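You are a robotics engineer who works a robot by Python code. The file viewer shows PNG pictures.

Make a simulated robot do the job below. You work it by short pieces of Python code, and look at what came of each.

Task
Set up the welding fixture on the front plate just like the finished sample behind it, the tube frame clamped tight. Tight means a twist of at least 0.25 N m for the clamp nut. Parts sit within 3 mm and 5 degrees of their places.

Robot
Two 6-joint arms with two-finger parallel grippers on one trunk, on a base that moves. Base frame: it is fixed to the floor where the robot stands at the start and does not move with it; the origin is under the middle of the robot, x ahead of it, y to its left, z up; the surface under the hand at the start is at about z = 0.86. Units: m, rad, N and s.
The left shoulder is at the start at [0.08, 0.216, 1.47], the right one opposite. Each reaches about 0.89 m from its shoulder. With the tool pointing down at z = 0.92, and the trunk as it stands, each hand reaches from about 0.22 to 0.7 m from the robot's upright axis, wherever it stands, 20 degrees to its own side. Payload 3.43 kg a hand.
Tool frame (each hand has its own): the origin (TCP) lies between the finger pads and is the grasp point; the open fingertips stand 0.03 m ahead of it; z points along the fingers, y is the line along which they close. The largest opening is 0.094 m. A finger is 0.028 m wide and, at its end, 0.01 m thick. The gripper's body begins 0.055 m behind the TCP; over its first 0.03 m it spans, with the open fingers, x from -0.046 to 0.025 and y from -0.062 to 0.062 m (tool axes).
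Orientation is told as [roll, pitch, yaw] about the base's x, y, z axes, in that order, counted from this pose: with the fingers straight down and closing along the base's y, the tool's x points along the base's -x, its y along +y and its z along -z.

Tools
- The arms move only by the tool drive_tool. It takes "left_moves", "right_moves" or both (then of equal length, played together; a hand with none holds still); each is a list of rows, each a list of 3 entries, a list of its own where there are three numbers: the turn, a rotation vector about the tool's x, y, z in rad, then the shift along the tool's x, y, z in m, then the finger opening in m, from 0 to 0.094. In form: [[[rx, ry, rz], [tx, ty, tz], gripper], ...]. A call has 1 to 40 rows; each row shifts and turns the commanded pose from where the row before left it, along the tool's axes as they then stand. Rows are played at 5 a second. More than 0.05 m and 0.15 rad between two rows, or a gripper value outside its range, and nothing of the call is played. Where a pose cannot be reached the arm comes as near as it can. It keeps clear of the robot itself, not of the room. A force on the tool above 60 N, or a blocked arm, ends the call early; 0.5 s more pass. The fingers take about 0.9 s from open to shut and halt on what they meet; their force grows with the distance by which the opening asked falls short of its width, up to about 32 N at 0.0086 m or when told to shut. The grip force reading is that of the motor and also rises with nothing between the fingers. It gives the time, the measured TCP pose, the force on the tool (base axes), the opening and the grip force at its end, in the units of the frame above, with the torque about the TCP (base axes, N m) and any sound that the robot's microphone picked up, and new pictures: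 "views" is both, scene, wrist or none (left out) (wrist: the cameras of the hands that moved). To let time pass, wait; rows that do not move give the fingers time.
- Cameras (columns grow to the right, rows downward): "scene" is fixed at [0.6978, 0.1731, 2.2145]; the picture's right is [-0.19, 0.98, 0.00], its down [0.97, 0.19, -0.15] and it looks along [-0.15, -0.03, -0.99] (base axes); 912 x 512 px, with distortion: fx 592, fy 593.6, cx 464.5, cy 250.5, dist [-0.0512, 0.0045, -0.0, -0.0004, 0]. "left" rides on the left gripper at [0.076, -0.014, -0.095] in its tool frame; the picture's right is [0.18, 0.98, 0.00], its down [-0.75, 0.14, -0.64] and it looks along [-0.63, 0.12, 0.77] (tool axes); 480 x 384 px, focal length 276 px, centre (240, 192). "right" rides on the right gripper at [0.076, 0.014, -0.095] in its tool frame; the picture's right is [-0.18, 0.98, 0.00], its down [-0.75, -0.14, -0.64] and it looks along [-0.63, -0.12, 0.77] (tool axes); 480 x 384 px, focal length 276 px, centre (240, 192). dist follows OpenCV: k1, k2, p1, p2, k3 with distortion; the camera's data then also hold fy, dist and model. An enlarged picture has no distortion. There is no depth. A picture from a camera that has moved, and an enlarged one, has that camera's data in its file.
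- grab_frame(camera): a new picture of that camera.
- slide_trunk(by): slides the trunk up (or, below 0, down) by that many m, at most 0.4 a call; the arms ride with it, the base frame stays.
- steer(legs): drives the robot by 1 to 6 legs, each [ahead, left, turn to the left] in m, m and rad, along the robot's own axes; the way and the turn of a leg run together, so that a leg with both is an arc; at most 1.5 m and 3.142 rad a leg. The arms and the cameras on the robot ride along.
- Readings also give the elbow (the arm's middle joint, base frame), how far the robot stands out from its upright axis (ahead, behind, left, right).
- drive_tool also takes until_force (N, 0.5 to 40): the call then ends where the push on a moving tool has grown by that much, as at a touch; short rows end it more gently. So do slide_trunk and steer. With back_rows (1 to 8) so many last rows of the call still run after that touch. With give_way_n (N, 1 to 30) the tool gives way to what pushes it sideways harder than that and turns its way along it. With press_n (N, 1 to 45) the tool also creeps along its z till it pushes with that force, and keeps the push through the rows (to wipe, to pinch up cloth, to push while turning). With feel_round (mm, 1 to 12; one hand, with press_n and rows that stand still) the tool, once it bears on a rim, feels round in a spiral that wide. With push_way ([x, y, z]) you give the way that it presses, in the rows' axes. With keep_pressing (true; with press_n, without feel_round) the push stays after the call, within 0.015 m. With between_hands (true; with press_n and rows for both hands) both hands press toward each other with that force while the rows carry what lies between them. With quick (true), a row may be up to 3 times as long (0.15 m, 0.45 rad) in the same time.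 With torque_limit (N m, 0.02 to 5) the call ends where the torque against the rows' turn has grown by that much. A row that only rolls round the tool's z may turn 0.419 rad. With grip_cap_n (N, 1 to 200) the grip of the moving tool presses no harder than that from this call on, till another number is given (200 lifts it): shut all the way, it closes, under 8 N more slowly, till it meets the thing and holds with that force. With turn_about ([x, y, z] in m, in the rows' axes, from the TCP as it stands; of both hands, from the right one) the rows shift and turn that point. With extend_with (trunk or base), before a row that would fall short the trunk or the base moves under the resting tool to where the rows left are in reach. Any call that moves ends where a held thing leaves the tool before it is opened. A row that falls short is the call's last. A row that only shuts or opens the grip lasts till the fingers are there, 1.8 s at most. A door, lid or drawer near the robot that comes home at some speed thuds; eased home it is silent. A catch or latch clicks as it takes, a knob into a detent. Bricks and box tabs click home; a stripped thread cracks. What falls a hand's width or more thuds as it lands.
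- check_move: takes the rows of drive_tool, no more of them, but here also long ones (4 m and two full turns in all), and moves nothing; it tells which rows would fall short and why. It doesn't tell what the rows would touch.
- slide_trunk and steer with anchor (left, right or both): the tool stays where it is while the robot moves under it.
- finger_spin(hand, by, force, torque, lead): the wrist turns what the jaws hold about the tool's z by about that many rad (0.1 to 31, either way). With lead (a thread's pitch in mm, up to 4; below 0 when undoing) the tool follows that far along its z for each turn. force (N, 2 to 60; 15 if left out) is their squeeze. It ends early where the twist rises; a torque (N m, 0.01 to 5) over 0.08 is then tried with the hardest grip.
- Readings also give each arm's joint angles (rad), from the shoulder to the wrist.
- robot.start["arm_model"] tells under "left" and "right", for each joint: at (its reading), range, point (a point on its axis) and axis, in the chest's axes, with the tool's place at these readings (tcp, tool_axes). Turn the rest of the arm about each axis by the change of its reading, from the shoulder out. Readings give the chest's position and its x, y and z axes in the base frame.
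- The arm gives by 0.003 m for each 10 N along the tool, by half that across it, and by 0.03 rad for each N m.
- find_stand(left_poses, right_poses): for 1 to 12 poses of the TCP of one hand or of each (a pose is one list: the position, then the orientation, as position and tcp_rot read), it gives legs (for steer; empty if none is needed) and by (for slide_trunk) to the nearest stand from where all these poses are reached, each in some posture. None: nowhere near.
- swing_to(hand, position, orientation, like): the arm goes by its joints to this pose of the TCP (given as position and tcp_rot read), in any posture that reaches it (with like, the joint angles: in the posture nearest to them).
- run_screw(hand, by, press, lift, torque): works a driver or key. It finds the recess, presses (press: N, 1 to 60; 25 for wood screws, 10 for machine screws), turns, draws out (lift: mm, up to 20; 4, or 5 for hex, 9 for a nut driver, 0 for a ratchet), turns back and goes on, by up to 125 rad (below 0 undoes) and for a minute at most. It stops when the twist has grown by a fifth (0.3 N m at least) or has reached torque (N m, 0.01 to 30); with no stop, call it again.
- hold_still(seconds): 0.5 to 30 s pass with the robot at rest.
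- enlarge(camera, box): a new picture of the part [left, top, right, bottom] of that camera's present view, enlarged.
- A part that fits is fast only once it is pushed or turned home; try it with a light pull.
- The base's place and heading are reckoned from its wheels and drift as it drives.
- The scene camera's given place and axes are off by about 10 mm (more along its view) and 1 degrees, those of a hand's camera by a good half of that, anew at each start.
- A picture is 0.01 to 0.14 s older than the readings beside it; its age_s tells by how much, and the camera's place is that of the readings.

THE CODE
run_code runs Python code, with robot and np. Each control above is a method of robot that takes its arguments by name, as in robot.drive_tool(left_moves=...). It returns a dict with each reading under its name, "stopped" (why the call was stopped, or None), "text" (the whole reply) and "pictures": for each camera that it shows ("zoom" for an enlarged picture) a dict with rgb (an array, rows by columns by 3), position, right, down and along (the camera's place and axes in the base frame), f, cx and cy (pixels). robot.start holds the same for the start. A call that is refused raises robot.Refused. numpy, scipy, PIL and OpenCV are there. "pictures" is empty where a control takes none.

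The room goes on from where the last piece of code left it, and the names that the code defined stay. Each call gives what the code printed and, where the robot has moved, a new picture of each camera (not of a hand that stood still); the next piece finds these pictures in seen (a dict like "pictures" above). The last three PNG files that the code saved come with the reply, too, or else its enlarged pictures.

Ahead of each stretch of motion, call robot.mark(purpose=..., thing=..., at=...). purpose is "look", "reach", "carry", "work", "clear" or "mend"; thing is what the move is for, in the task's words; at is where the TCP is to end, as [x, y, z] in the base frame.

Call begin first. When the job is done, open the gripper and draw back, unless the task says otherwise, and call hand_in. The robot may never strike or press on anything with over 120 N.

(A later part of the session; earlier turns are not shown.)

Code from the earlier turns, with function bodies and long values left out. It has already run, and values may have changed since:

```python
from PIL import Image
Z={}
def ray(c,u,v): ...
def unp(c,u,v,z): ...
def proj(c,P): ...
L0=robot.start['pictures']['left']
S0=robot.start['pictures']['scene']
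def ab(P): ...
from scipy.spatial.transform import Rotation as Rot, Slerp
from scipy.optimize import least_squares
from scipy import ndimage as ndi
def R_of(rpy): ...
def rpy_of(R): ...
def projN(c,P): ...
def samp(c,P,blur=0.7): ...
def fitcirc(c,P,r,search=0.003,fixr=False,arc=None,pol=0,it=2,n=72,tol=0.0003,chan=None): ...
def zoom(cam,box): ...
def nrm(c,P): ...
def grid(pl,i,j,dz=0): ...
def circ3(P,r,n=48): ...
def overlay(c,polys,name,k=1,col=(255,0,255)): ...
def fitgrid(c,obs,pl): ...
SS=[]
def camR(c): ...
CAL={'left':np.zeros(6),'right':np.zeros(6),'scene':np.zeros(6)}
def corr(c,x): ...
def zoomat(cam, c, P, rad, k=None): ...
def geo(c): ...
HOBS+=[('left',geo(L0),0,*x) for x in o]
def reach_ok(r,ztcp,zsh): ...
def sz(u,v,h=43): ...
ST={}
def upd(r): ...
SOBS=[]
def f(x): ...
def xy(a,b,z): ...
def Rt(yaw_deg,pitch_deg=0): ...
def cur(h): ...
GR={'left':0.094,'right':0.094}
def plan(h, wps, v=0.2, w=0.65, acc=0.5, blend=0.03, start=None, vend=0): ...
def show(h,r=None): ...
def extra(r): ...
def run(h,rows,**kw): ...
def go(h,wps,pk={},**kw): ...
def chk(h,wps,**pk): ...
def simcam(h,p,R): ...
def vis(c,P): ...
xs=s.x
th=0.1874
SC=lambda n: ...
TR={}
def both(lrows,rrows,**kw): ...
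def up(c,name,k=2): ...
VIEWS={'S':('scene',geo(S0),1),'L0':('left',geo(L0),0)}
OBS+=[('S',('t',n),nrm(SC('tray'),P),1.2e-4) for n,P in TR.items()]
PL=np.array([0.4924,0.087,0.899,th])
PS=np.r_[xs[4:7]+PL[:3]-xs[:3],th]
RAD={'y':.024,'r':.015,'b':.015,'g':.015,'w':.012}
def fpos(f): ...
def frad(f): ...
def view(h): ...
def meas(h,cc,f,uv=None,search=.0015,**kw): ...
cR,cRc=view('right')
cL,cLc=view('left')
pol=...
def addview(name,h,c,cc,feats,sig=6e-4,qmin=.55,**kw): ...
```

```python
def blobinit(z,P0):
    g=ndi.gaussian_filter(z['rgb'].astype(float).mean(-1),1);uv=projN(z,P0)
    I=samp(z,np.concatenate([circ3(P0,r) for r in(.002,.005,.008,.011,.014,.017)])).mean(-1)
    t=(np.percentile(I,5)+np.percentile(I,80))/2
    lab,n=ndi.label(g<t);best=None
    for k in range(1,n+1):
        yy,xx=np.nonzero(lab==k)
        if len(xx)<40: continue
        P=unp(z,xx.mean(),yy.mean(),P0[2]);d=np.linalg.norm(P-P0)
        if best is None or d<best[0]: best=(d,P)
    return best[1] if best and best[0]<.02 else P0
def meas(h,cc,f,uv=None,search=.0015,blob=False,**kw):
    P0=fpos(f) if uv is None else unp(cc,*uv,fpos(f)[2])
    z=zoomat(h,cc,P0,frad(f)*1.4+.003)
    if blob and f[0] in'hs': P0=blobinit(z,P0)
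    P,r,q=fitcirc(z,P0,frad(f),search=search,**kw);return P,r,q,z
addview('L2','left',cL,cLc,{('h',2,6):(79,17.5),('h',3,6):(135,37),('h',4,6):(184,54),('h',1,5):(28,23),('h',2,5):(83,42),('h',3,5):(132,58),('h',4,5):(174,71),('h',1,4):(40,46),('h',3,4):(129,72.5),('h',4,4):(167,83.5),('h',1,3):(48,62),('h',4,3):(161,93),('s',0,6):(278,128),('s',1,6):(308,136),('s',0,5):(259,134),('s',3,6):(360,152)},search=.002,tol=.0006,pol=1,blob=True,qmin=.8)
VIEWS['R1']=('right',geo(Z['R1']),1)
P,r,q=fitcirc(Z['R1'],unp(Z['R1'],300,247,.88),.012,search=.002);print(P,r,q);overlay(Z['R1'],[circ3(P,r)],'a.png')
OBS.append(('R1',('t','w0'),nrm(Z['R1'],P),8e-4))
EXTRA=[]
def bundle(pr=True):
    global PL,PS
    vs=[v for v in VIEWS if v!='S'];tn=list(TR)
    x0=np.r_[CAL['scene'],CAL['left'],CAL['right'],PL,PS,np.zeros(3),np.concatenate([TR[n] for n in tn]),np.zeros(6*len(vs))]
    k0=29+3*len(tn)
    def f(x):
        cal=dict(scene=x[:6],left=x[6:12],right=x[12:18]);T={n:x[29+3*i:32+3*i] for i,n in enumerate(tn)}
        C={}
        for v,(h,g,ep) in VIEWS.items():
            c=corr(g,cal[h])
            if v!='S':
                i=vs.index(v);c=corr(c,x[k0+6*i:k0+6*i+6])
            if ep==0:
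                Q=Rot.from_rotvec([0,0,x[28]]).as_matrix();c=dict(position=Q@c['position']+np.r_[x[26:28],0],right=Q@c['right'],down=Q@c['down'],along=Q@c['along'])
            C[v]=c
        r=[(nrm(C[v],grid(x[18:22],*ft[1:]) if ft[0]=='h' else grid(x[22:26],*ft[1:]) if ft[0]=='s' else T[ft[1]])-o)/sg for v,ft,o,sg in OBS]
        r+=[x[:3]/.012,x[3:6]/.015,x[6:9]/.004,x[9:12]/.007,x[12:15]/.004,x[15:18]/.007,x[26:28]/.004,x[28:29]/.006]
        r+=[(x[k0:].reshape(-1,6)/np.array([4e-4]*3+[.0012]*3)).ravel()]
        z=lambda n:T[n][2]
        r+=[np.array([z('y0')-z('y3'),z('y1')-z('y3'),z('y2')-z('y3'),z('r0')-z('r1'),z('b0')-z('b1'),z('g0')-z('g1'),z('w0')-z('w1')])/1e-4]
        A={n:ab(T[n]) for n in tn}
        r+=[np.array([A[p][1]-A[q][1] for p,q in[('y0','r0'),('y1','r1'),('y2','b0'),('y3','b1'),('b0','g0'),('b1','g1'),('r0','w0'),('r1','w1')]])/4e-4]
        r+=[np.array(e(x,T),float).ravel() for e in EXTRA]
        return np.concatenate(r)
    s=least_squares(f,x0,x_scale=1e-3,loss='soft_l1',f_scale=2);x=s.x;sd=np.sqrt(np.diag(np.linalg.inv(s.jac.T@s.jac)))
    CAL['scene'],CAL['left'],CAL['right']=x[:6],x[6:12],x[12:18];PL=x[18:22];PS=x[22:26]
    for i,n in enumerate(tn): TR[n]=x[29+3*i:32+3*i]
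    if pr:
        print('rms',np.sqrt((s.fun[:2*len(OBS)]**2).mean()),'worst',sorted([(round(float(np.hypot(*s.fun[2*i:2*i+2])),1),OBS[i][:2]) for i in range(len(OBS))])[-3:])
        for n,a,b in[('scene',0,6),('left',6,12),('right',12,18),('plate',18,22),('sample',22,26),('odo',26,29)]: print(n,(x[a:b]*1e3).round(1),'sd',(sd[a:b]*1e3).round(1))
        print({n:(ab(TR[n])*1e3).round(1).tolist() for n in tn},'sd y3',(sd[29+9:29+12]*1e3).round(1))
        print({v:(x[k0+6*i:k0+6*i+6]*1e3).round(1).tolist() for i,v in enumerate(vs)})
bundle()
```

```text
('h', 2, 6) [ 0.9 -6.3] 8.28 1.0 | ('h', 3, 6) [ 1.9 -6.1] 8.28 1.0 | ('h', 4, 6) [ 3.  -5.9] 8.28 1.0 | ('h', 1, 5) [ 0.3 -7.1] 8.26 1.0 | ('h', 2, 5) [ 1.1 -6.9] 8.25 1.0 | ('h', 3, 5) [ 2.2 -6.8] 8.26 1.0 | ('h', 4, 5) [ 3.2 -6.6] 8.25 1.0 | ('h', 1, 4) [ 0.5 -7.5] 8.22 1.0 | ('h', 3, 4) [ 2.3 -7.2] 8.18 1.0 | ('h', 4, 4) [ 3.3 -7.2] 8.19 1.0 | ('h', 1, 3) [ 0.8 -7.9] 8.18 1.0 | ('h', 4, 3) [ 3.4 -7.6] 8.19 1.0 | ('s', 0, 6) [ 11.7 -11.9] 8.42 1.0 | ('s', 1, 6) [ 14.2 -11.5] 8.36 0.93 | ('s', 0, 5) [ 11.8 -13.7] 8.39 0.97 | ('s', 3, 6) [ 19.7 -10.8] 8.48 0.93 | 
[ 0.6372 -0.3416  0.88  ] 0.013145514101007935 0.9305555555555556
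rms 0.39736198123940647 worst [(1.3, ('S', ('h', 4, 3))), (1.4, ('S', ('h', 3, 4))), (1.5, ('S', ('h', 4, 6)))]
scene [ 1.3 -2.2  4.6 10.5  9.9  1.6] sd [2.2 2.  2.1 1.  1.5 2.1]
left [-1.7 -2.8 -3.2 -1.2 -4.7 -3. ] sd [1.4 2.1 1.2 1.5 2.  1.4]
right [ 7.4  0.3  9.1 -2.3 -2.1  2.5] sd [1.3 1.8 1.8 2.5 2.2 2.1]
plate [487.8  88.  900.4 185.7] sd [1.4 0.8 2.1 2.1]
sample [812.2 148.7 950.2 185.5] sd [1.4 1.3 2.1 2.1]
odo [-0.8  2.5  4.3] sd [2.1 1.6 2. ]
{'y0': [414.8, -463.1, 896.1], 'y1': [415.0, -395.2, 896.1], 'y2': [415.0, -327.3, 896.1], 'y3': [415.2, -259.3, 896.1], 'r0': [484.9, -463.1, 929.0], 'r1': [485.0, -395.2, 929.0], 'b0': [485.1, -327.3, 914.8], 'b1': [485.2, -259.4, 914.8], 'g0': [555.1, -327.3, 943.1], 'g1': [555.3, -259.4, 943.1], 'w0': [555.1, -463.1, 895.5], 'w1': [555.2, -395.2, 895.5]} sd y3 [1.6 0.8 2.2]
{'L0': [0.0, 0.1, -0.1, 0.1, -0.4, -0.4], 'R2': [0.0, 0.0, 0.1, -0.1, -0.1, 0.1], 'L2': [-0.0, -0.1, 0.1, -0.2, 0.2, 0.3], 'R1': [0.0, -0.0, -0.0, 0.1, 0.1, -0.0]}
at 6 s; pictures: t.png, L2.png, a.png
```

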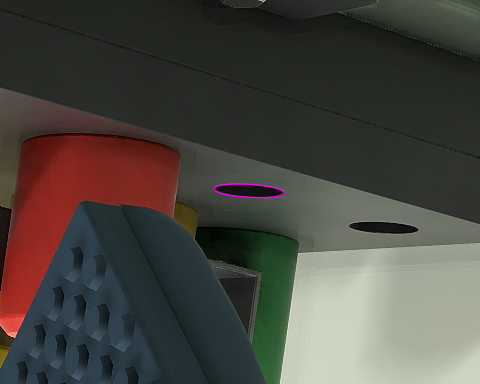

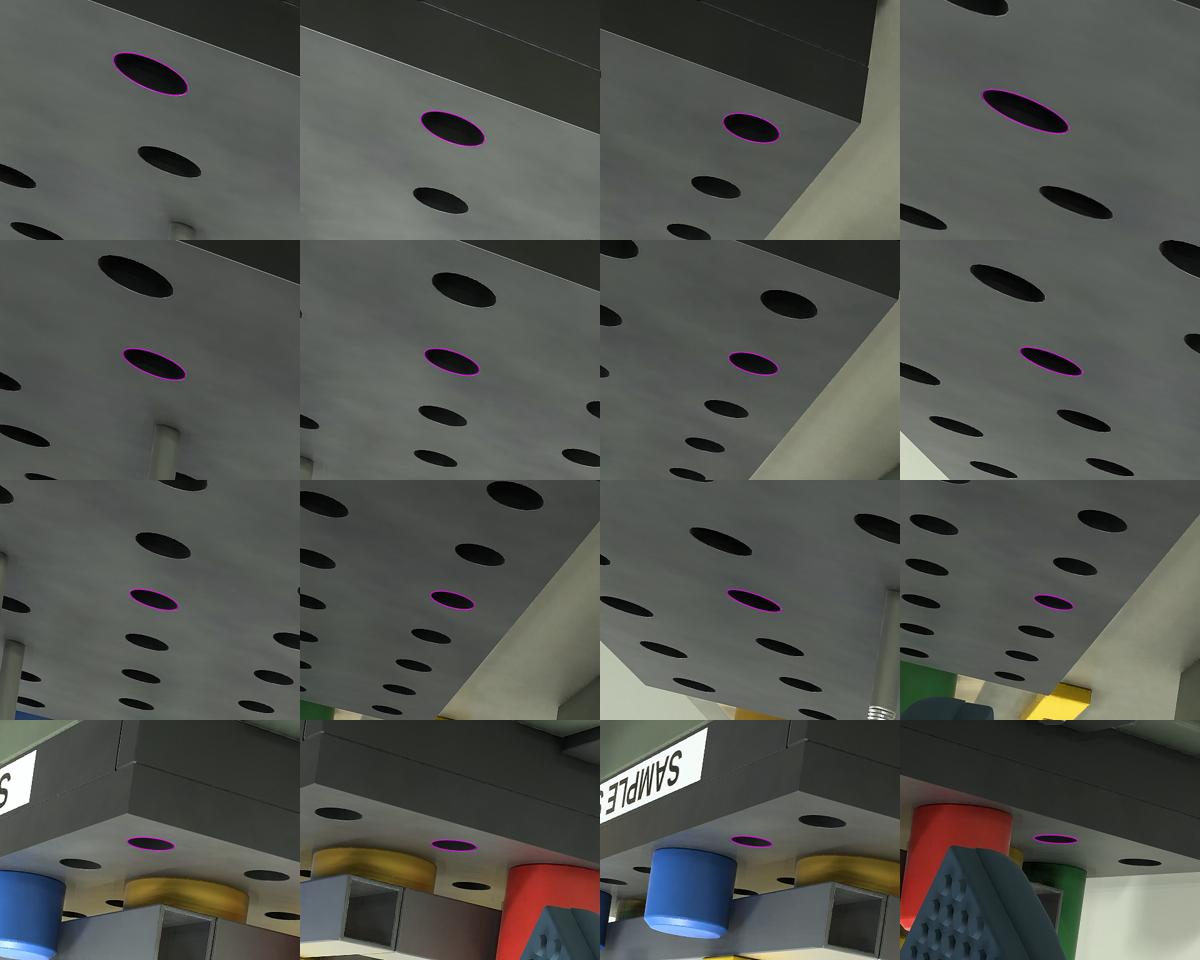

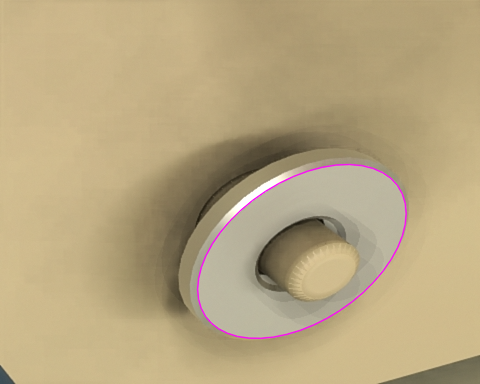

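```python
def tips(h,name):
    c,cc=view(h);p,R=cur(h);w=ST[h+'_width'];ims=[];zs=[]
    for sgn in(-1,1):
        P=p+R@np.array([0,sgn*w/2,.03]);z=zoomat(h,cc,P,.024);zs.append(z)
        pts=[np.array([p+R@np.array([x,sgn*w/2,zz]) for x,zz in[(.014,0),(.014,.03),(-.014,.03),(-.014,0)]])]
        overlay(z,pts,'t.png',2);ims.append(np.array(Image.open('t.png')))
    Image.fromarray(np.hstack(ims)).save(name);return zs
zR=tips('right','a.png');zL=tips('left','b.png')
import os;os.remove('t.png')
```

```text
at 6 s; pictures: a.png, b.png
```

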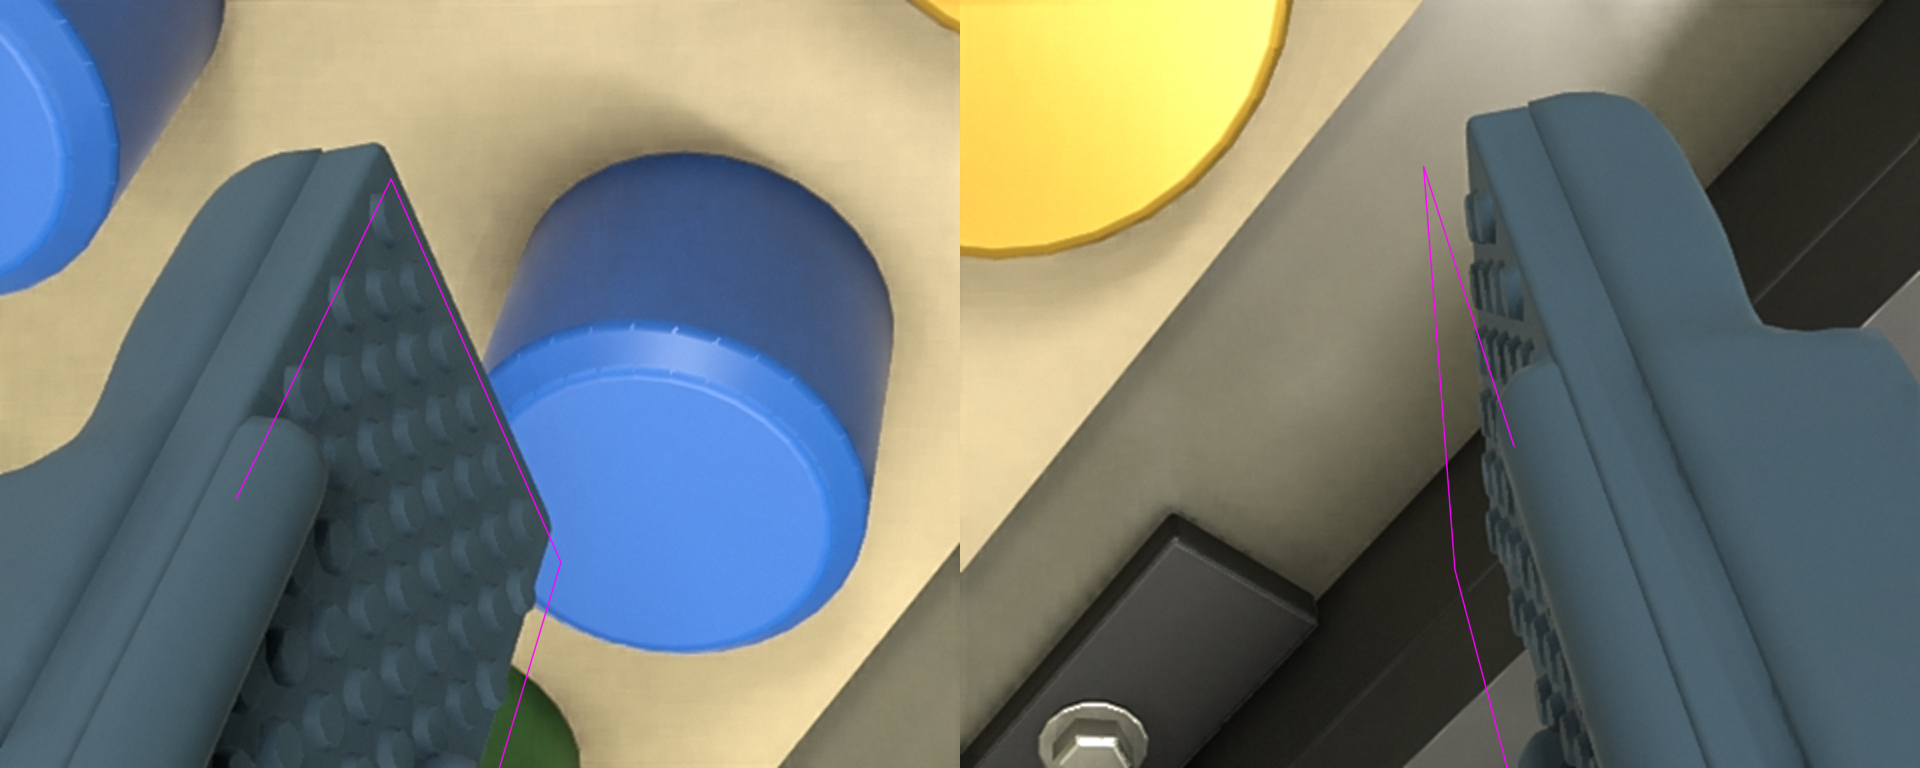

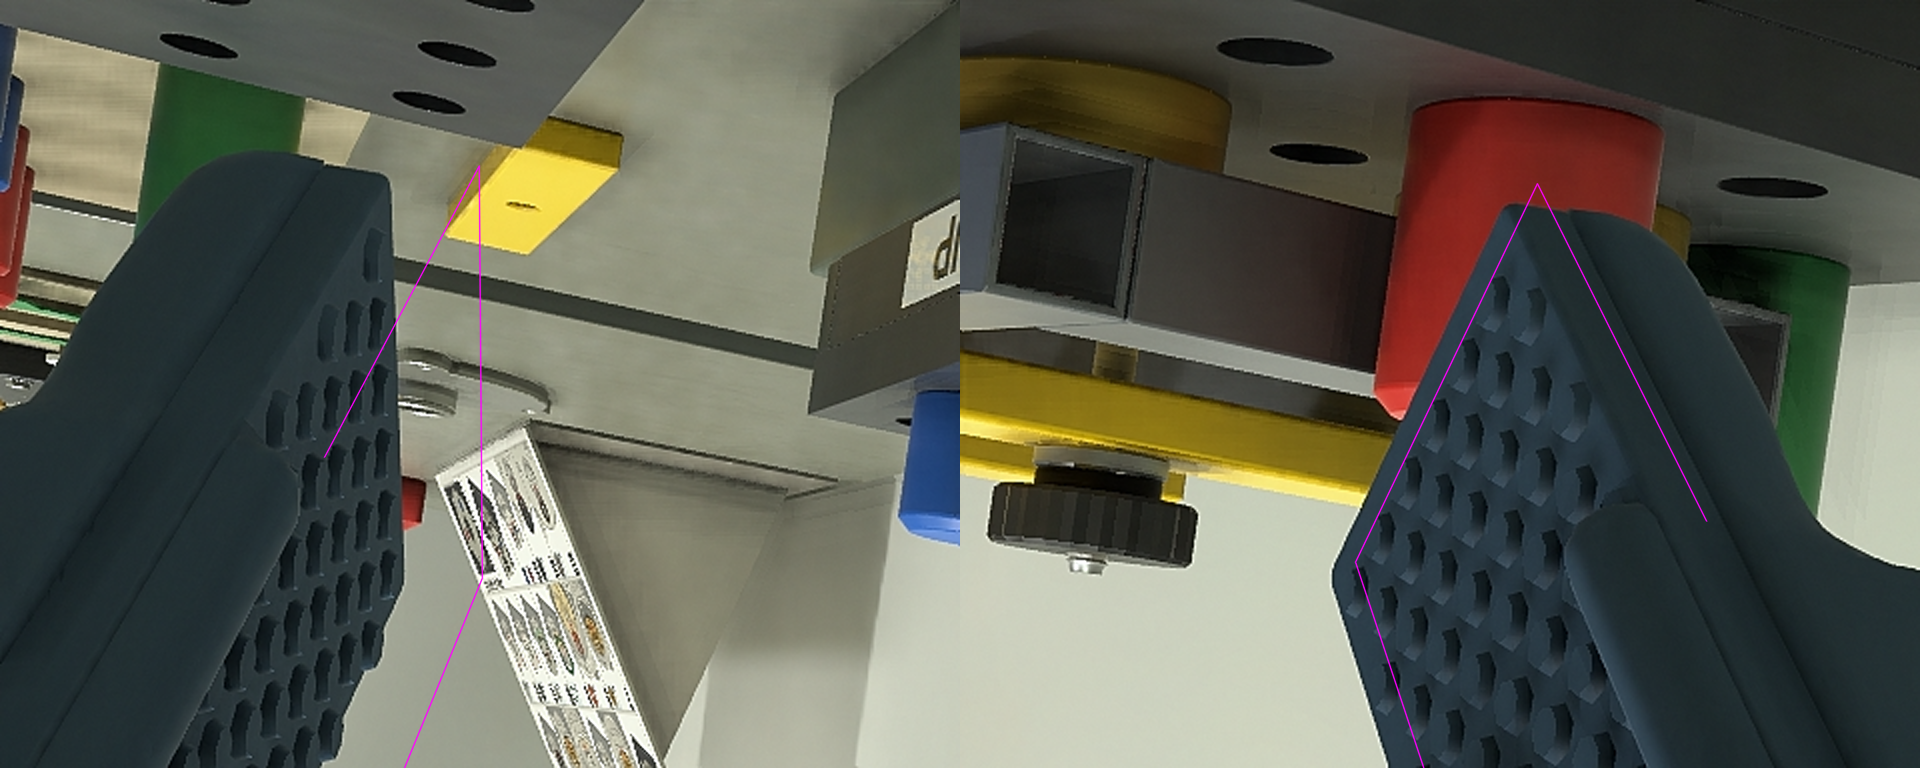

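```python
FT=[]
def addtip(h,z,u,v,sx,sy):
    p,R=cur(h);raw=robot.grab_frame(camera=h)['pictures'][h]
    o=np.array([((u+.5)/2-.5-z['cx'])/z['f'],((v+.5)/2-.5-z['cy'])/z['f']])
    M=R.T@camR(raw);g=dict(position=R.T@(raw['position']-p),right=M[:,0],down=M[:,1],along=M[:,2])
    FT.append((h,g,ST[h+'_width'],sx,sy,o));return g
print(addtip('right',zR[0],382,143,1,-1));addtip('right',zR[0],552,525,-1,-1);addtip('right',zR[1],507,118,1,1)
print(addtip('left',zL[0],389,177,1,-1));addtip('left',zL[0],403,590,-1,-1);addtip('left',zL[1],547,204,1,1);addtip('left',zL[1],372,578,-1,1)
def tipres(x,T=None,pr=False):
    cal=dict(left=x[6:12],right=x[12:18]);C=[corr(g,cal[h]) for h,g,*_ in FT]
    def f(q): return np.r_[np.concatenate([(nrm(c,[sx*q[0],sy*(w/2+q[1]),q[2]])-o)/.002 for c,(h,g,w,sx,sy,o) in zip(C,FT)]),(q[0]-.014)/.001,(q[1]-.001)/.0015,(q[2]-.03)/.0006]
    q=np.array([.014,.001,.03]);r=f(q);J=np.stack([(f(q+np.eye(3)[k]*1e-5)-r)/1e-5 for k in range(3)],1);q=q-np.linalg.lstsq(J,r,rcond=None)[0]
    if pr: print(q*1e3,f(q).round(1))
    return f(q)
EXTRA[:]=[tipres];bundle();tipres(np.r_[CAL['scene'],CAL['left'],CAL['right']],pr=True);
```

```text
{'position': array([ 0.0785,  0.0144, -0.0948]), 'right': array([-0.183 ,  0.9831, -0.0015]), 'down': array([-0.7531, -0.1412, -0.6426]), 'along': array([-0.632 , -0.1165,  0.7662])}
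{'position': array([ 0.0769, -0.0149, -0.0954]), 'right': array([ 0.1862,  0.9825, -0.0031]), 'down': array([-0.754 ,  0.1409, -0.6416]), 'along': array([-0.63  ,  0.1217,  0.767 ])}
rms 0.410409314154965 worst [(1.3, ('S', ('h', 3, 6))), (1.4, ('S', ('h', 3, 4))), (1.5, ('S', ('h', 4, 6)))]
scene [ 2.5  1.2  5.3 10.5  9.2  1.3] sd [2.  1.4 0.6 1.  1.4 1.1]
left [ 1.5 -3.8 -2.  -1.2 -4.5 -3.1] sd [0.3 0.4 0.6 1.5 1.5 1.2]
right [ 6.3  2.6 11.2 -0.5 -2.2  1.6] sd [0.3 0.5 0.7 2.4 1.9 1.5]
plate [490.9  88.8 899.2 186. ] sd [0.4 0.4 0.6 1.1]
sample [815.3 149.7 949.1 185.9] sd [0.5 0.6 0.6 1.1]
odo [2.7 0.3 4.1] sd [0.8 1.1 1.8]
{'y0': [418.0, -463.0, 895.1], 'y1': [418.2, -395.1, 895.1], 'y2': [418.3, -327.1, 895.1], 'y3': [418.4, -259.2, 895.1], 'r0': [488.0, -463.2, 927.2], 'r1': [488.1, -395.2, 927.2], 'b0': [488.4, -327.1, 913.9], 'b1': [488.4, -259.1, 913.9], 'g0': [558.4, -327.1, 941.9], 'g1': [558.5, -259.1, 941.9], 'w0': [558.3, -463.4, 893.2], 'w1': [558.3, -395.4, 893.2]} sd y3 [0.5 0.4 0.7]
{'L0': [-0.0, 0.3, -0.4, -0.1, -0.4, -0.6], 'R2': [-0.4, -0.3, 0.5, 0.1, -0.9, 0.1], 'L2': [-0.1, 0.0, 0.0, -0.4, 0.2, 0.2], 'R1': [0.2, -0.2, -0.2, 0.5, 0.7, -0.2]}
[13.8107  1.1857 29.9925] [-0.4 -0.3 -0.3  0.9  0.9  0.4  0.6  0.   0.4 -0.8 -0.2  0.  -0.7 -0.  -0.2  0.1 -0. ]
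at 6 s; pictures: none, as the robot has not moved
```

```python
def mount(c,p,rpy):
    R=R_of(rpy);return (R.T@(c['position']-np.array(p))*1e3).round(1),(Rot.from_matrix(R.T@camR(c)).as_rotvec()*1e3).round(1)
for h in('left','right'):
    print(h,'start',mount(robot.start['pictures'][h],robot.start[h+'_position'],robot.start[h+'_tcp_rot']))
    for k in range(3):
        g=robot.grab_frame(camera=h);c=g['pictures'][h];print(h,'now',mount(c,ST[h+'_position'],ST[h+'_tcp_rot']),c['position'])
print(g.keys(),g['text'])
print('after steer',mount(Z['L1'],[0.6248, 0.369, 0.9978],[-0.002, 0.001, 0.003]),mount(Z['R1'],[0.5788, -0.5113, 1.0016],[-0.002, 0.001, 0.004]))
print(robot.start['left_position'],robot.start['left_tcp_rot'],ST['chest position'],ST['chest axes'])
```

```text
left start (array([ 76.2, -15.1, -92.9]), array([-579.2, -481.6, 1326.3]))
left now (array([ 76.9, -14.9, -95.4]), array([-582.2, -478.2, 1324.5])) [0.4539 0.5431 1.0435]
left now (array([ 76.9, -14.9, -95.4]), array([-582.2, -478.2, 1324.5])) [0.4539 0.5431 1.0435]
left now (array([ 76.9, -14.9, -95.4]), array([-582.2, -478.2, 1324.5])) [0.4539 0.5431 1.0435]
right start (array([ 76.3,  13.4, -96.1]), array([-504.1, -609.4, 1674.7]))
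right now (array([ 78.5,  14.4, -94.8]), array([-507.8, -608.5, 1675.6])) [ 0.4074 -0.2332  1.0844]
right now (array([ 78.5,  14.4, -94.8]), array([-507.8, -608.5, 1675.6])) [ 0.4074 -0.2332  1.0844]
right now (array([ 78.5,  14.4, -94.8]), array([-507.8, -608.5, 1675.6])) [ 0.4074 -0.2332  1.0844]
dict_keys(['stopped', 'text', 'taken', 'pictures']) taken
after steer (array([ 76.1, -15.6, -95.6]), array([-579.4, -480.7, 1326.6])) (array([ 76.3,  15.4, -95.7]), array([-503.5, -610.1, 1677.2]))
[0.5517, 0.2101, 1.0003] [0.001, -0.001, 0.0] [0.0715, 0.1545, 1.4683] [[1.0, 0.0033, -0.0002], [-0.0033, 1.0, 0.0], [0.0002, 0.0, 1.0]]
at 6 s; pictures: none, as the robot has not moved
```

```python
MOUNT={'left':(np.array([.0764,-.0144,-.095]),Rot.from_rotvec(np.array([-580.3,-480.2,1325.8])*1e-3).as_matrix()),'right':(np.array([.0764,.0144,-.095]),Rot.from_rotvec(np.array([-505.1,-609.3,1675.8])*1e-3).as_matrix())}
print(MOUNT['left'][1].T,MOUNT['right'][1].T)
def mgeo(h): t,M=MOUNT[h];return dict(position=t,right=M[:,0],down=M[:,1],along=M[:,2])
FT[:]=[(h,mgeo(h),*x) for h,g,*x in FT]
import inspect
VS=np.array([8e-4]*3+[.0015]*3)
def bundle(pr=True):
    global PL,PS
    vs=[v for v in VIEWS if v!='S'];tn=list(TR)
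    x0=np.r_[CAL['scene'],CAL['left'],CAL['right'],PL,PS,np.zeros(3),np.concatenate([TR[n] for n in tn]),np.zeros(6*len(vs))]
    k0=29+3*len(tn)
    def f(x):
        cal=dict(scene=x[:6],left=x[6:12],right=x[12:18]);T={n:x[29+3*i:32+3*i] for i,n in enumerate(tn)}
        C={}
        for v,(h,g,ep) in VIEWS.items():
            c=corr(g,cal[h])
            if v!='S':
                i=vs.index(v);c=corr(c,x[k0+6*i:k0+6*i+6])
            if ep==0:
                Q=Rot.from_rotvec([0,0,x[28]]).as_matrix();c=dict(position=Q@c['position']+np.r_[x[26:28],0],right=Q@c['right'],down=Q@c['down'],along=Q@c['along'])
            C[v]=c
        r=[(nrm(C[v],grid(x[18:22],*ft[1:]) if ft[0]=='h' else grid(x[22:26],*ft[1:]) if ft[0]=='s' else T[ft[1]])-o)/sg for v,ft,o,sg in OBS]
        r+=[x[:3]/.012,x[3:6]/.015,x[6:9]/.006,x[9:12]/.007,x[12:15]/.006,x[15:18]/.007,x[26:28]/.004,x[28:29]/.006]
        r+=[(x[k0:].reshape(-1,6)/VS).ravel()]
        z=lambda n:T[n][2]
        r+=[np.array([z('y0')-z('y3'),z('y1')-z('y3'),z('y2')-z('y3'),z('r0')-z('r1'),z('b0')-z('b1'),z('g0')-z('g1'),z('w0')-z('w1')])/1e-4]
        A={n:ab(T[n]) for n in tn}
        r+=[np.array([A[p][1]-A[q][1] for p,q in[('y0','r0'),('y1','r1'),('y2','b0'),('y3','b1'),('b0','g0'),('b1','g1'),('r0','w0'),('r1','w1')]])/4e-4]
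        r+=[np.array(e(x,T),float).ravel() for e in EXTRA]
        return np.concatenate(r)
    s=least_squares(f,x0,x_scale=1e-3,loss='soft_l1',f_scale=2);x=s.x;sd=np.sqrt(np.diag(np.linalg.inv(s.jac.T@s.jac)))
    CAL['scene'],CAL['left'],CAL['right']=x[:6],x[6:12],x[12:18];PL=x[18:22];PS=x[22:26]
    for i,n in enumerate(tn): TR[n]=x[29+3*i:32+3*i]
    if pr:
        print('rms',np.sqrt((s.fun[:2*len(OBS)]**2).mean()),'worst',sorted([(round(float(np.hypot(*s.fun[2*i:2*i+2])),1),OBS[i][:2]) for i in range(len(OBS))])[-3:])
        for n,a,b in[('scene',0,6),('left',6,12),('right',12,18),('plate',18,22),('sample',22,26),('odo',26,29)]: print(n,(x[a:b]*1e3).round(1),'sd',(sd[a:b]*1e3).round(1))
        print({n:(ab(TR[n])*1e3).round(1).tolist() for n in tn},'sd y3',(sd[29+9:29+12]*1e3).round(1))
        print({v:(x[k0+6*i:k0+6*i+6]*1e3).round(1).tolist() for i,v in enumerate(vs)})
bundle();tipres(np.r_[CAL['scene'],CAL['left'],CAL['right']],pr=True)
# heights on the sample, from the side view
c=corr(Z['Lsam'],CAL['left'])
def cyl(P,r,h): return [circ3(P,r),circ3(P+[0,0,h],r)]
def box(pl,a0,a1,b0,b1,z0,z1):
    g=lambda a,b,z:grid(pl,2+a/.05,3+b/.05,z)
    return [np.array([g(a0,b0,z),g(a1,b0,z),g(a1,b1,z),g(a0,b1,z),g(a0,b0,z)]) for z in(z0,z1)]+[np.array([g(a,b,z0),g(a,b,z1)]) for a in(a0,a1) for b in(b0,b1)]
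pol=cyl(grid(PS,0,4),.018,.027)+cyl(grid(PS,2,6),.018,.042)+cyl(grid(PS,1,5),.025,.012)+box(PS,-.081,-.056,-.131,.131,.012,.037)+box(PS,-.085,.085,.035,.065,.037,.047)
overlay(c,pol,'a.png',3);Image.open('a.png').rotate(180).save('a.png')
c=corr(Z['Lnut'],CAL['left'])
pol=box(PS,-.081,-.056,-.131,.131,.012,.037)+box(PS,-.085,.085,.035,.065,.037,.047)+cyl(grid(PS,2,4,.047),.0125,.003)+cyl(grid(PS,2,4,.055),.019,.011)+[circ3(grid(PS,2,4,.07),.003)]
overlay(c,pol,'b.png',3);Image.open('b.png').rotate(180).save('b.png')
```

```text
[[ 0.1841  0.9829 -0.0011]
 [-0.7542  0.1406 -0.6414]
 [-0.6303  0.1189  0.7672]] [[-0.1838  0.983   0.0006]
 [-0.7538 -0.1405 -0.6419]
 [-0.6309 -0.1184  0.7668]]
rms 0.3959806495591665 worst [(1.3, ('S', ('h', 3, 6))), (1.4, ('S', ('h', 3, 4))), (1.5, ('S', ('h', 4, 6)))]
scene [ 0.9  0.7  5.9 10.5  9.9  2.8] sd [2.1 1.5 0.8 1.  1.4 1.4]
left [ 1.6 -4.  -1.5 -0.9 -5.3 -2.9] sd [0.3 0.4 0.8 1.6 1.7 1.3]
right [ 6.3  0.8 10.8 -2.3 -2.8  3.4] sd [0.3 0.5 1.  2.5 2.1 1.8]
plate [490.3  88.1 898.7 184.5] sd [0.7 0.6 0.8 1.4]
sample [814.9 148.5 948.5 184.3] sd [0.7 0.9 0.8 1.4]
odo [2.1 0.  3.2] sd [1.1 1.4 2.1]
{'y0': [416.7, -463.4, 894.4], 'y1': [417.0, -395.5, 894.4], 'y2': [417.1, -327.6, 894.4], 'y3': [417.4, -259.6, 894.4], 'r0': [486.8, -463.5, 927.2], 'r1': [487.0, -395.6, 927.2], 'b0': [487.2, -327.6, 913.2], 'b1': [487.4, -259.7, 913.2], 'g0': [557.3, -327.6, 941.8], 'g1': [557.5, -259.7, 941.8], 'w0': [557.0, -463.7, 893.6], 'w1': [557.2, -395.7, 893.6]} sd y3 [0.7 0.6 0.9]
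{'L0': [-0.0, 0.5, -0.4, 0.2, -0.2, -0.5], 'R2': [-0.2, -0.2, 0.7, -0.0, -0.5, 0.1], 'L2': [-0.5, -0.2, 0.1, -0.4, -0.3, 0.2], 'R1': [0.3, -0.0, -0.2, 0.0, 0.4, 0.1]}
[13.6819  0.874  29.9597] [-0.1 -0.4  0.   0.5  0.1  0.   0.1  0.3  0.2 -0.6  0.1  0.  -0.2  0.  -0.3 -0.1 -0.1]
at 6 s; pictures: a.png, b.png
```

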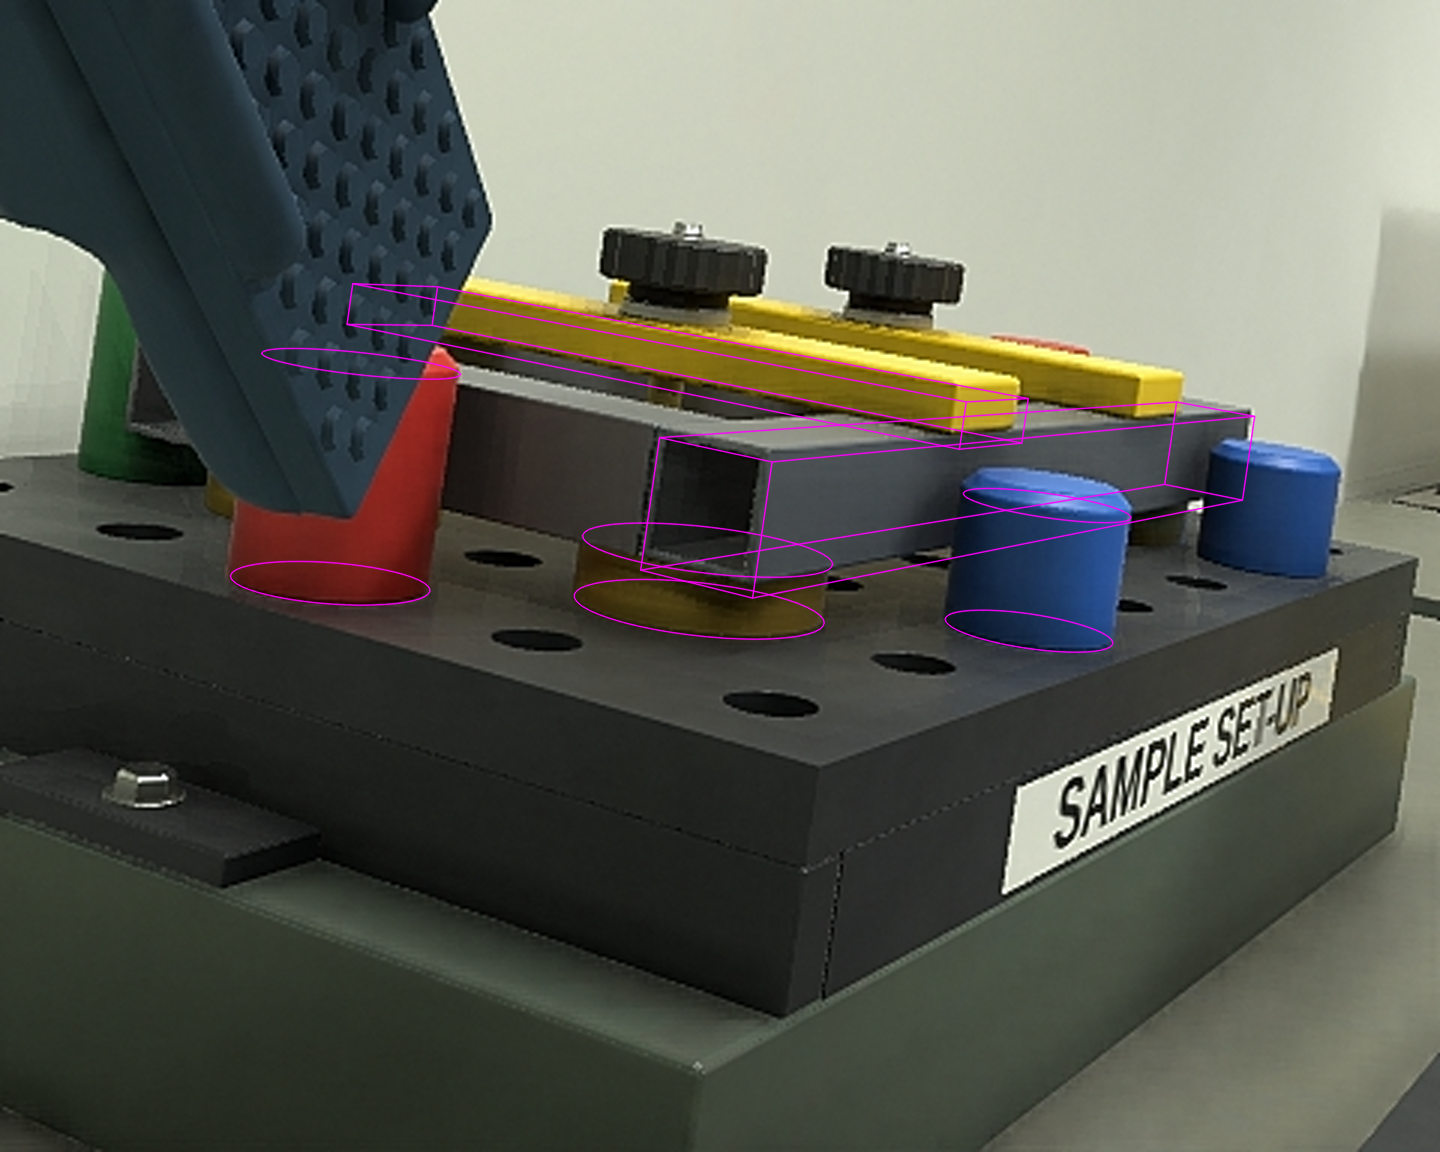

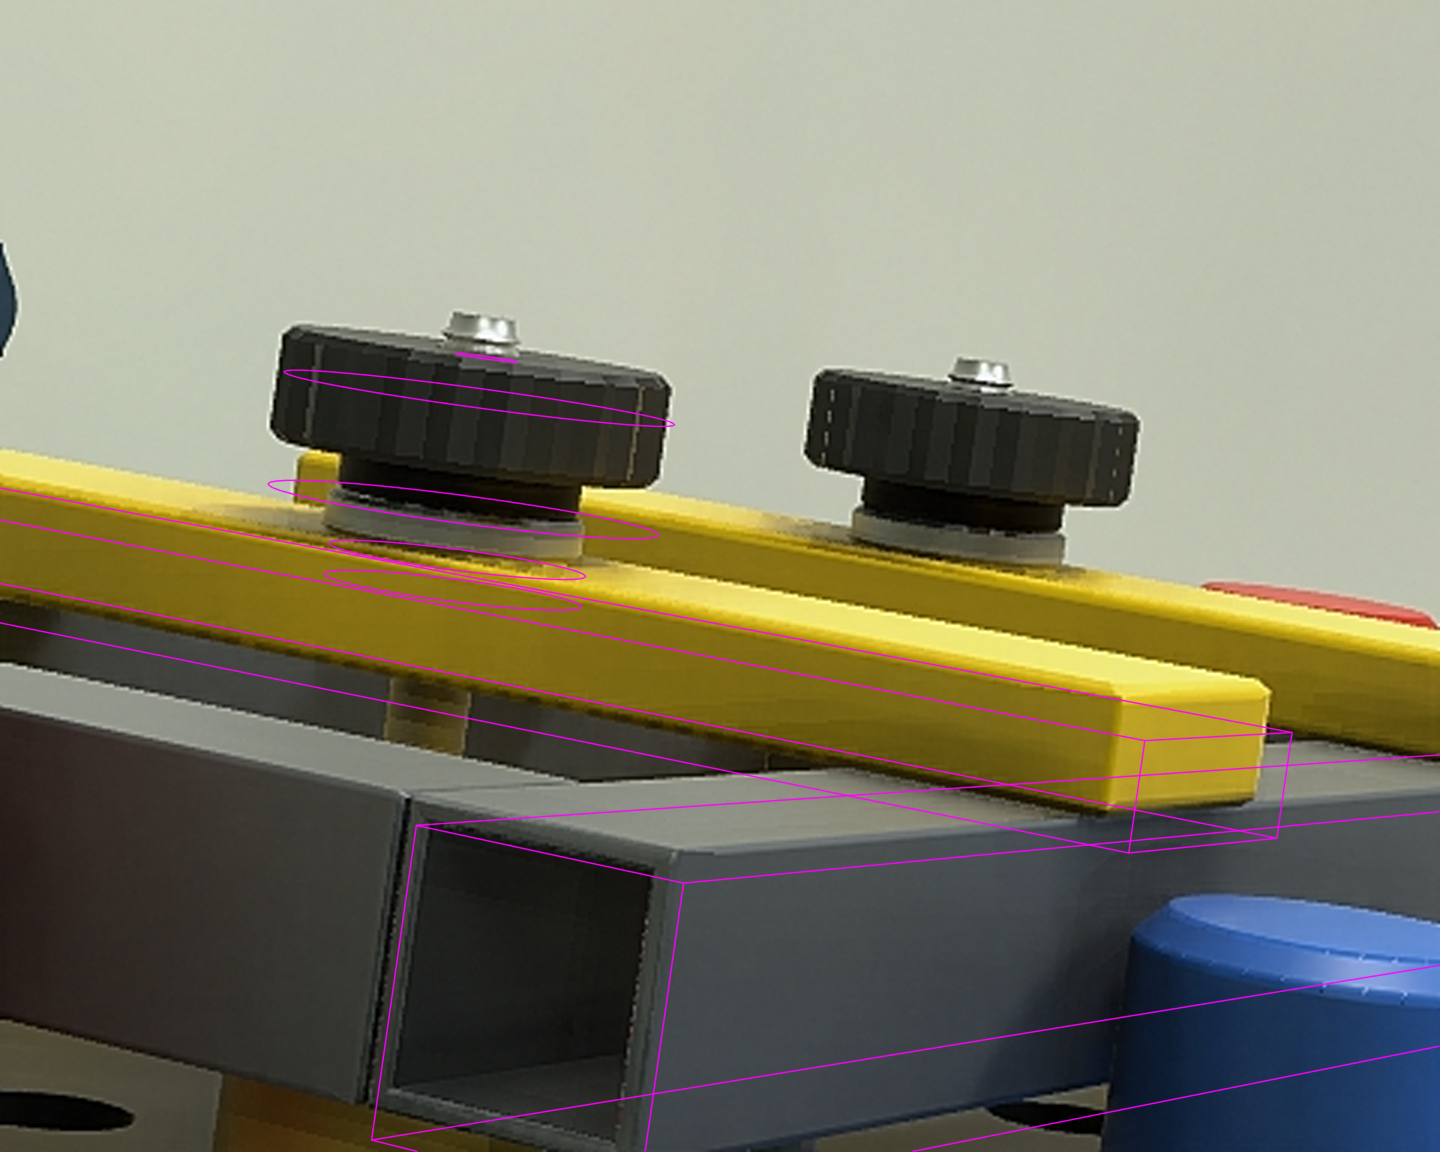

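```python
EST={};GONE=set();FILLED={(2,2),(2,4)}
def cur(h): return EST[h] if h in EST else (np.array(ST[h+'_position'],float),R_of(ST[h+'_tcp_rot']))
def tcp_from(h,c):
    m=corr(mgeo(h),CAL[h]);R=camR(c)@camR(m).T;return np.array(c['position'])-R@m['position'],R
def cam_from(h,p,R,c):
    m=corr(mgeo(h),CAL[h]);d=dict(c);d['position']=p+R@m['position'];d['right'],d['down'],d['along']=(R@camR(m)).T;return d
def rows_end(p,R,rows):
    for w,t,g in rows: p=p+R@np.array(t);R=R@Rot.from_rotvec(w).as_matrix()
    return p,R
def free(h,cc,P,m=0.004):
    # is P clear of the gripper in the picture?
    p,R=tcp_from(h,cc);o=R.T@(cc['position']-p);q=R.T@(P-p);w=ST[h+'_width']/2
    uv=projN(cc,P)
    if (P-cc['position'])@cc['along']<.05 or not(14<uv[0]<466 and 10<uv[1]<245): return False
    X=o+(q-o)*np.linspace(0,.98,200)[:,None]
    return not((np.abs(X[:,0])<.014+m)&(np.abs(X[:,1])>w-m)&(np.abs(X[:,1])<w+.016+m)&(X[:,2]<.03+m)&(X[:,2]>-.06)).any()
DC={};NV=[0]
def locate(h,keep=False,nmax=9,pr=True):
    c,cc=view(h)
    F=[('h',i,j) for i in range(5) for j in range(7) if (i,j) not in FILLED]+[('t',n) for n in TR if n not in GONE]
    F=sorted([f for f in F if free(h,cc,fpos(f))],key=lambda f:np.linalg.norm(fpos(f)-cc['position']));o=[]
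    for f in F[:16]:
        P,r,q,z=meas(h,cc,f,search=.0022 if f[0]=='h' else .0016,it=3)
        if q>.72 and abs(r-frad(f))<.00035 and np.linalg.norm(P-fpos(f))<.004: o.append((f,nrm(z,P)))
        if len(o)>=nmax: break
    def g(x): return np.concatenate([(nrm(corr(cc,x),fpos(f))-u)/7e-4 for f,u in o]+[x/np.array([.001]*3+[.002]*3)])
    s=least_squares(g,np.zeros(6),x_scale=1e-3,loss='soft_l1');DC[h]=s.x;ct=corr(cc,s.x);p,R=tcp_from(h,ct);p0,R0_=cur(h)
    if pr: print('fix',len(o),'of',len(F),'rms %.1f'%np.sqrt((s.fun[:-6]**2).mean() if o else 0),'cam',(s.x*1e3).round(1),'vs plan mm',((p-p0)*1e3).round(1),'mrad',(Rot.from_matrix(R@R0_.T).as_rotvec()*1e3).round(1),'vs read',((p-ST[h+'_position'])*1e3).round(1))
    if keep and len(o)>2:
        NV[0]+=1;n='%s%d'%(h[0],NV[0]);VIEWS[n]=(h,geo(c),1);OBS.extend([(n,f,u,6e-4) for f,u in o])
    EST[h]=(p,R);return ct
def zfix(h,ct,P,rad): return corr(zoomat(h,ct,P,rad),DC[h])
def run(h,rows,**kw):
    p,R=rows_end(*cur(h),rows)
    r=upd(robot.drive_tool(**{h+'_moves':rows},**kw));GR[h]=rows[-1][2]
    pm=np.array(ST[h+'_position'])
    if r['stopped'] or np.linalg.norm(pm-p)>.004 or 'press_n' in kw:
        pc,Rc=tcp_from(h,view(h)[1]);EST[h]=((pc+pm)/2,Rc)
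    else: EST[h]=(p,R)
    show(h);extra(r);return r
def show(h):
    p=np.array(ST[h+'_position'])
    print(h,'t',ST['clock'],'ab',ab(p),'est',ab(cur(h)[0]),'rpy',ST[h+'_tcp_rot'],'F',ST[h+'_force'],'T',ST[h+'_wrist_torque'],'w',ST[h+'_width'],'g',ST[h+'_grasp_force'],'stop',ST['stopped'])
def extra(r):
    t=[l for l in r['text'].split('\n') if not l.startswith(('clock','left_','right_','trunk travel','robot x','stands out','chest','left joints','right joints'))]
    if t: print('  >>',' | '.join(t))
def grip(g): return [[[0,0,0],[0,0,0],g]]
ct=locate('right');locate('left')
tgt=np.r_[TR['y3'][:2],0.9137]
robot.mark(purpose='reach',thing='yellow rest',at=tgt.tolist())
r=go('right',[(tgt+[0,0,.03],Rt(45),.063),(tgt,None,.063,.08)])
ct=locate('right',keep=True)
p,R=cur('right');print('rest in tool',R.T@(TR['y3']-p))
z=zfix('left',corr(view('left')[1],DC['left']),TR['y3']+[0,0,.015],.06);up(z,'a.png')
```

```text
fix 3 of 5 rms 0.4 cam [-0.6  0.2  0.9  0.5  0.7 -1.3] vs plan mm [-0.4 -1.3 -0.8] mrad [1.5 1.  2.2] vs read [-0.4 -1.3 -0.8]
fix 9 of 32 rms 0.1 cam [-0.5 -0.2  0.1 -0.4 -0.3  0.3] vs plan mm [-0.9  0.1 -0.2] mrad [-0.3 -0.2  2.5] vs read [-0.9  0.1 -0.2]
right t 7.0 ab [ 0.4156 -0.2588  0.9132] est [ 0.4174 -0.2596  0.9137] rpy [0.004, 0.002, 0.965] F [-0.3, -0.7, -0.2] T [0.02, 0.0, 0.03] w 0.0627 g 0.1 stop None
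fix 0 of 2 rms 0.0 cam [0. 0. 0. 0. 0. 0.] vs plan mm [-2.4  0.2 -0.4] mrad [ 0.4  4.5 -7.5] vs read [-0.5 -0.3  0.1]
rest in tool [-0.0013 -0.0022  0.0189]
at 7 s; pictures: scene, right, a.png
```

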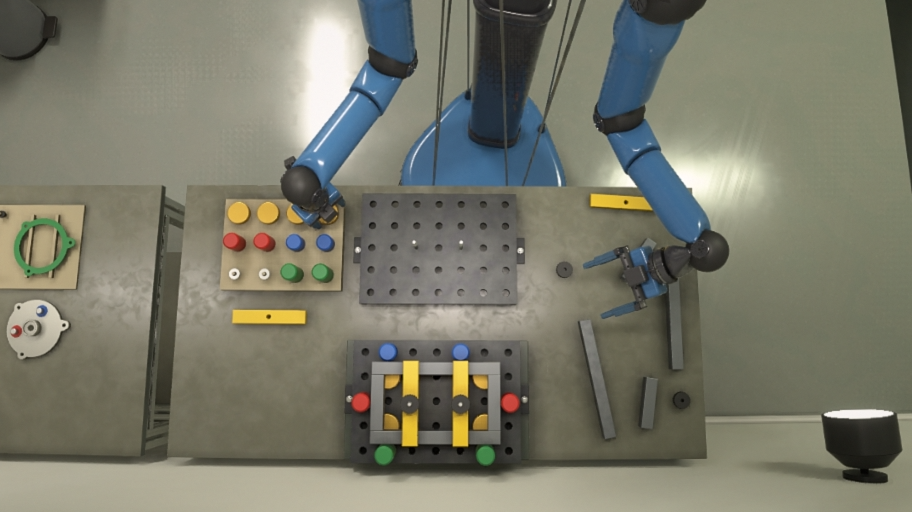

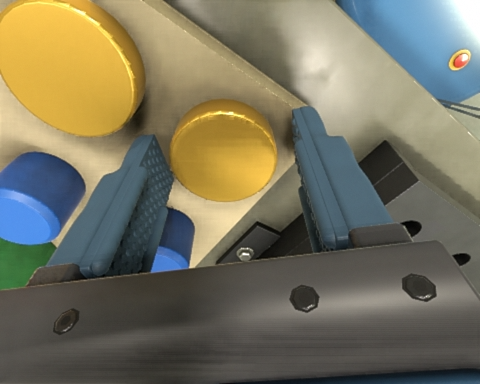

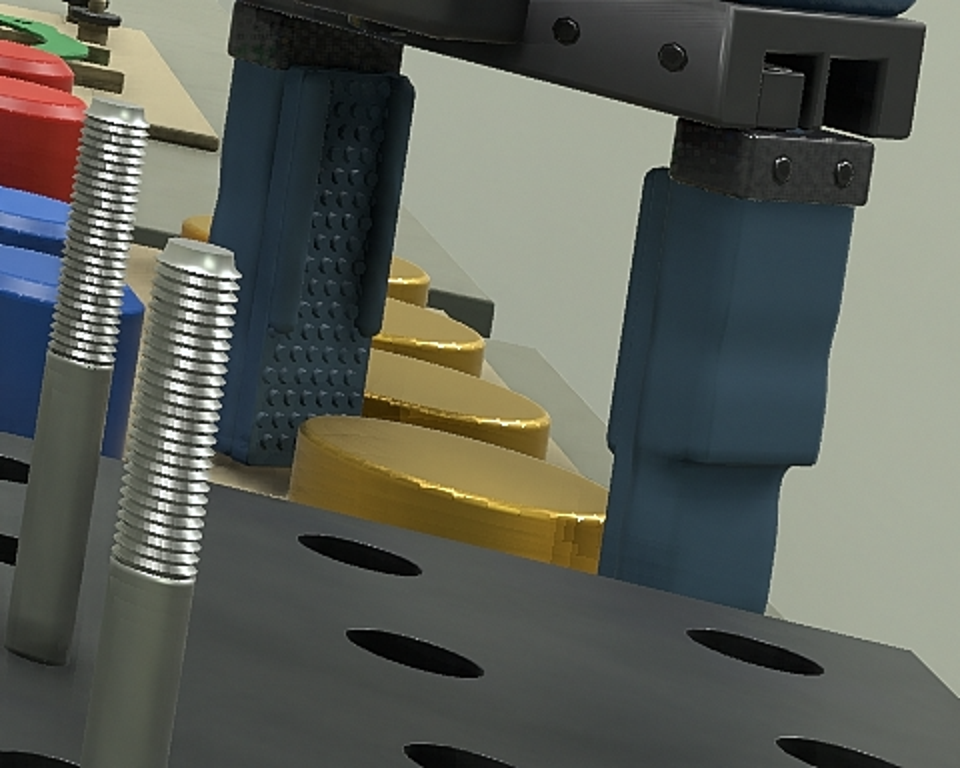

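```python
def inhand(h,zt,r,guess=(0,0),search=.002,name='b.png',**kw):
    # circle square to the tool's z, zt ahead of the TCP; works in the tool frame
    m=corr(mgeo(h),CAL[h]);c=robot.grab_frame(camera=h)['pictures'][h];p0=np.zeros(3)
    cc=cam_from(h,p0,np.eye(3),c);P0=np.r_[guess,zt];z=cam_from(h,p0,np.eye(3),zoomat(h,cc,P0,r*1.3+.004))
    P,rr,q=fitcirc(z,P0,r,search=search,it=3,**kw);overlay(z,[circ3(P,rr)],name,2)
    Ps=m['position']+(P-m['position'])*r/rr
    print('in tool',(P*1e3).round(2),'r %.2f q %.2f'%(rr*1e3,q),'by radius',(Ps*1e3).round(2));return P,rr,q
inhand('right',.0189,.024,guess=(-.001,-.002));
```

```text
in tool [-1.17 -1.66 18.9 ] r 24.34 q 0.65 by radius [-0.2  -1.37 17.42]
at 7 s; pictures: b.png
```

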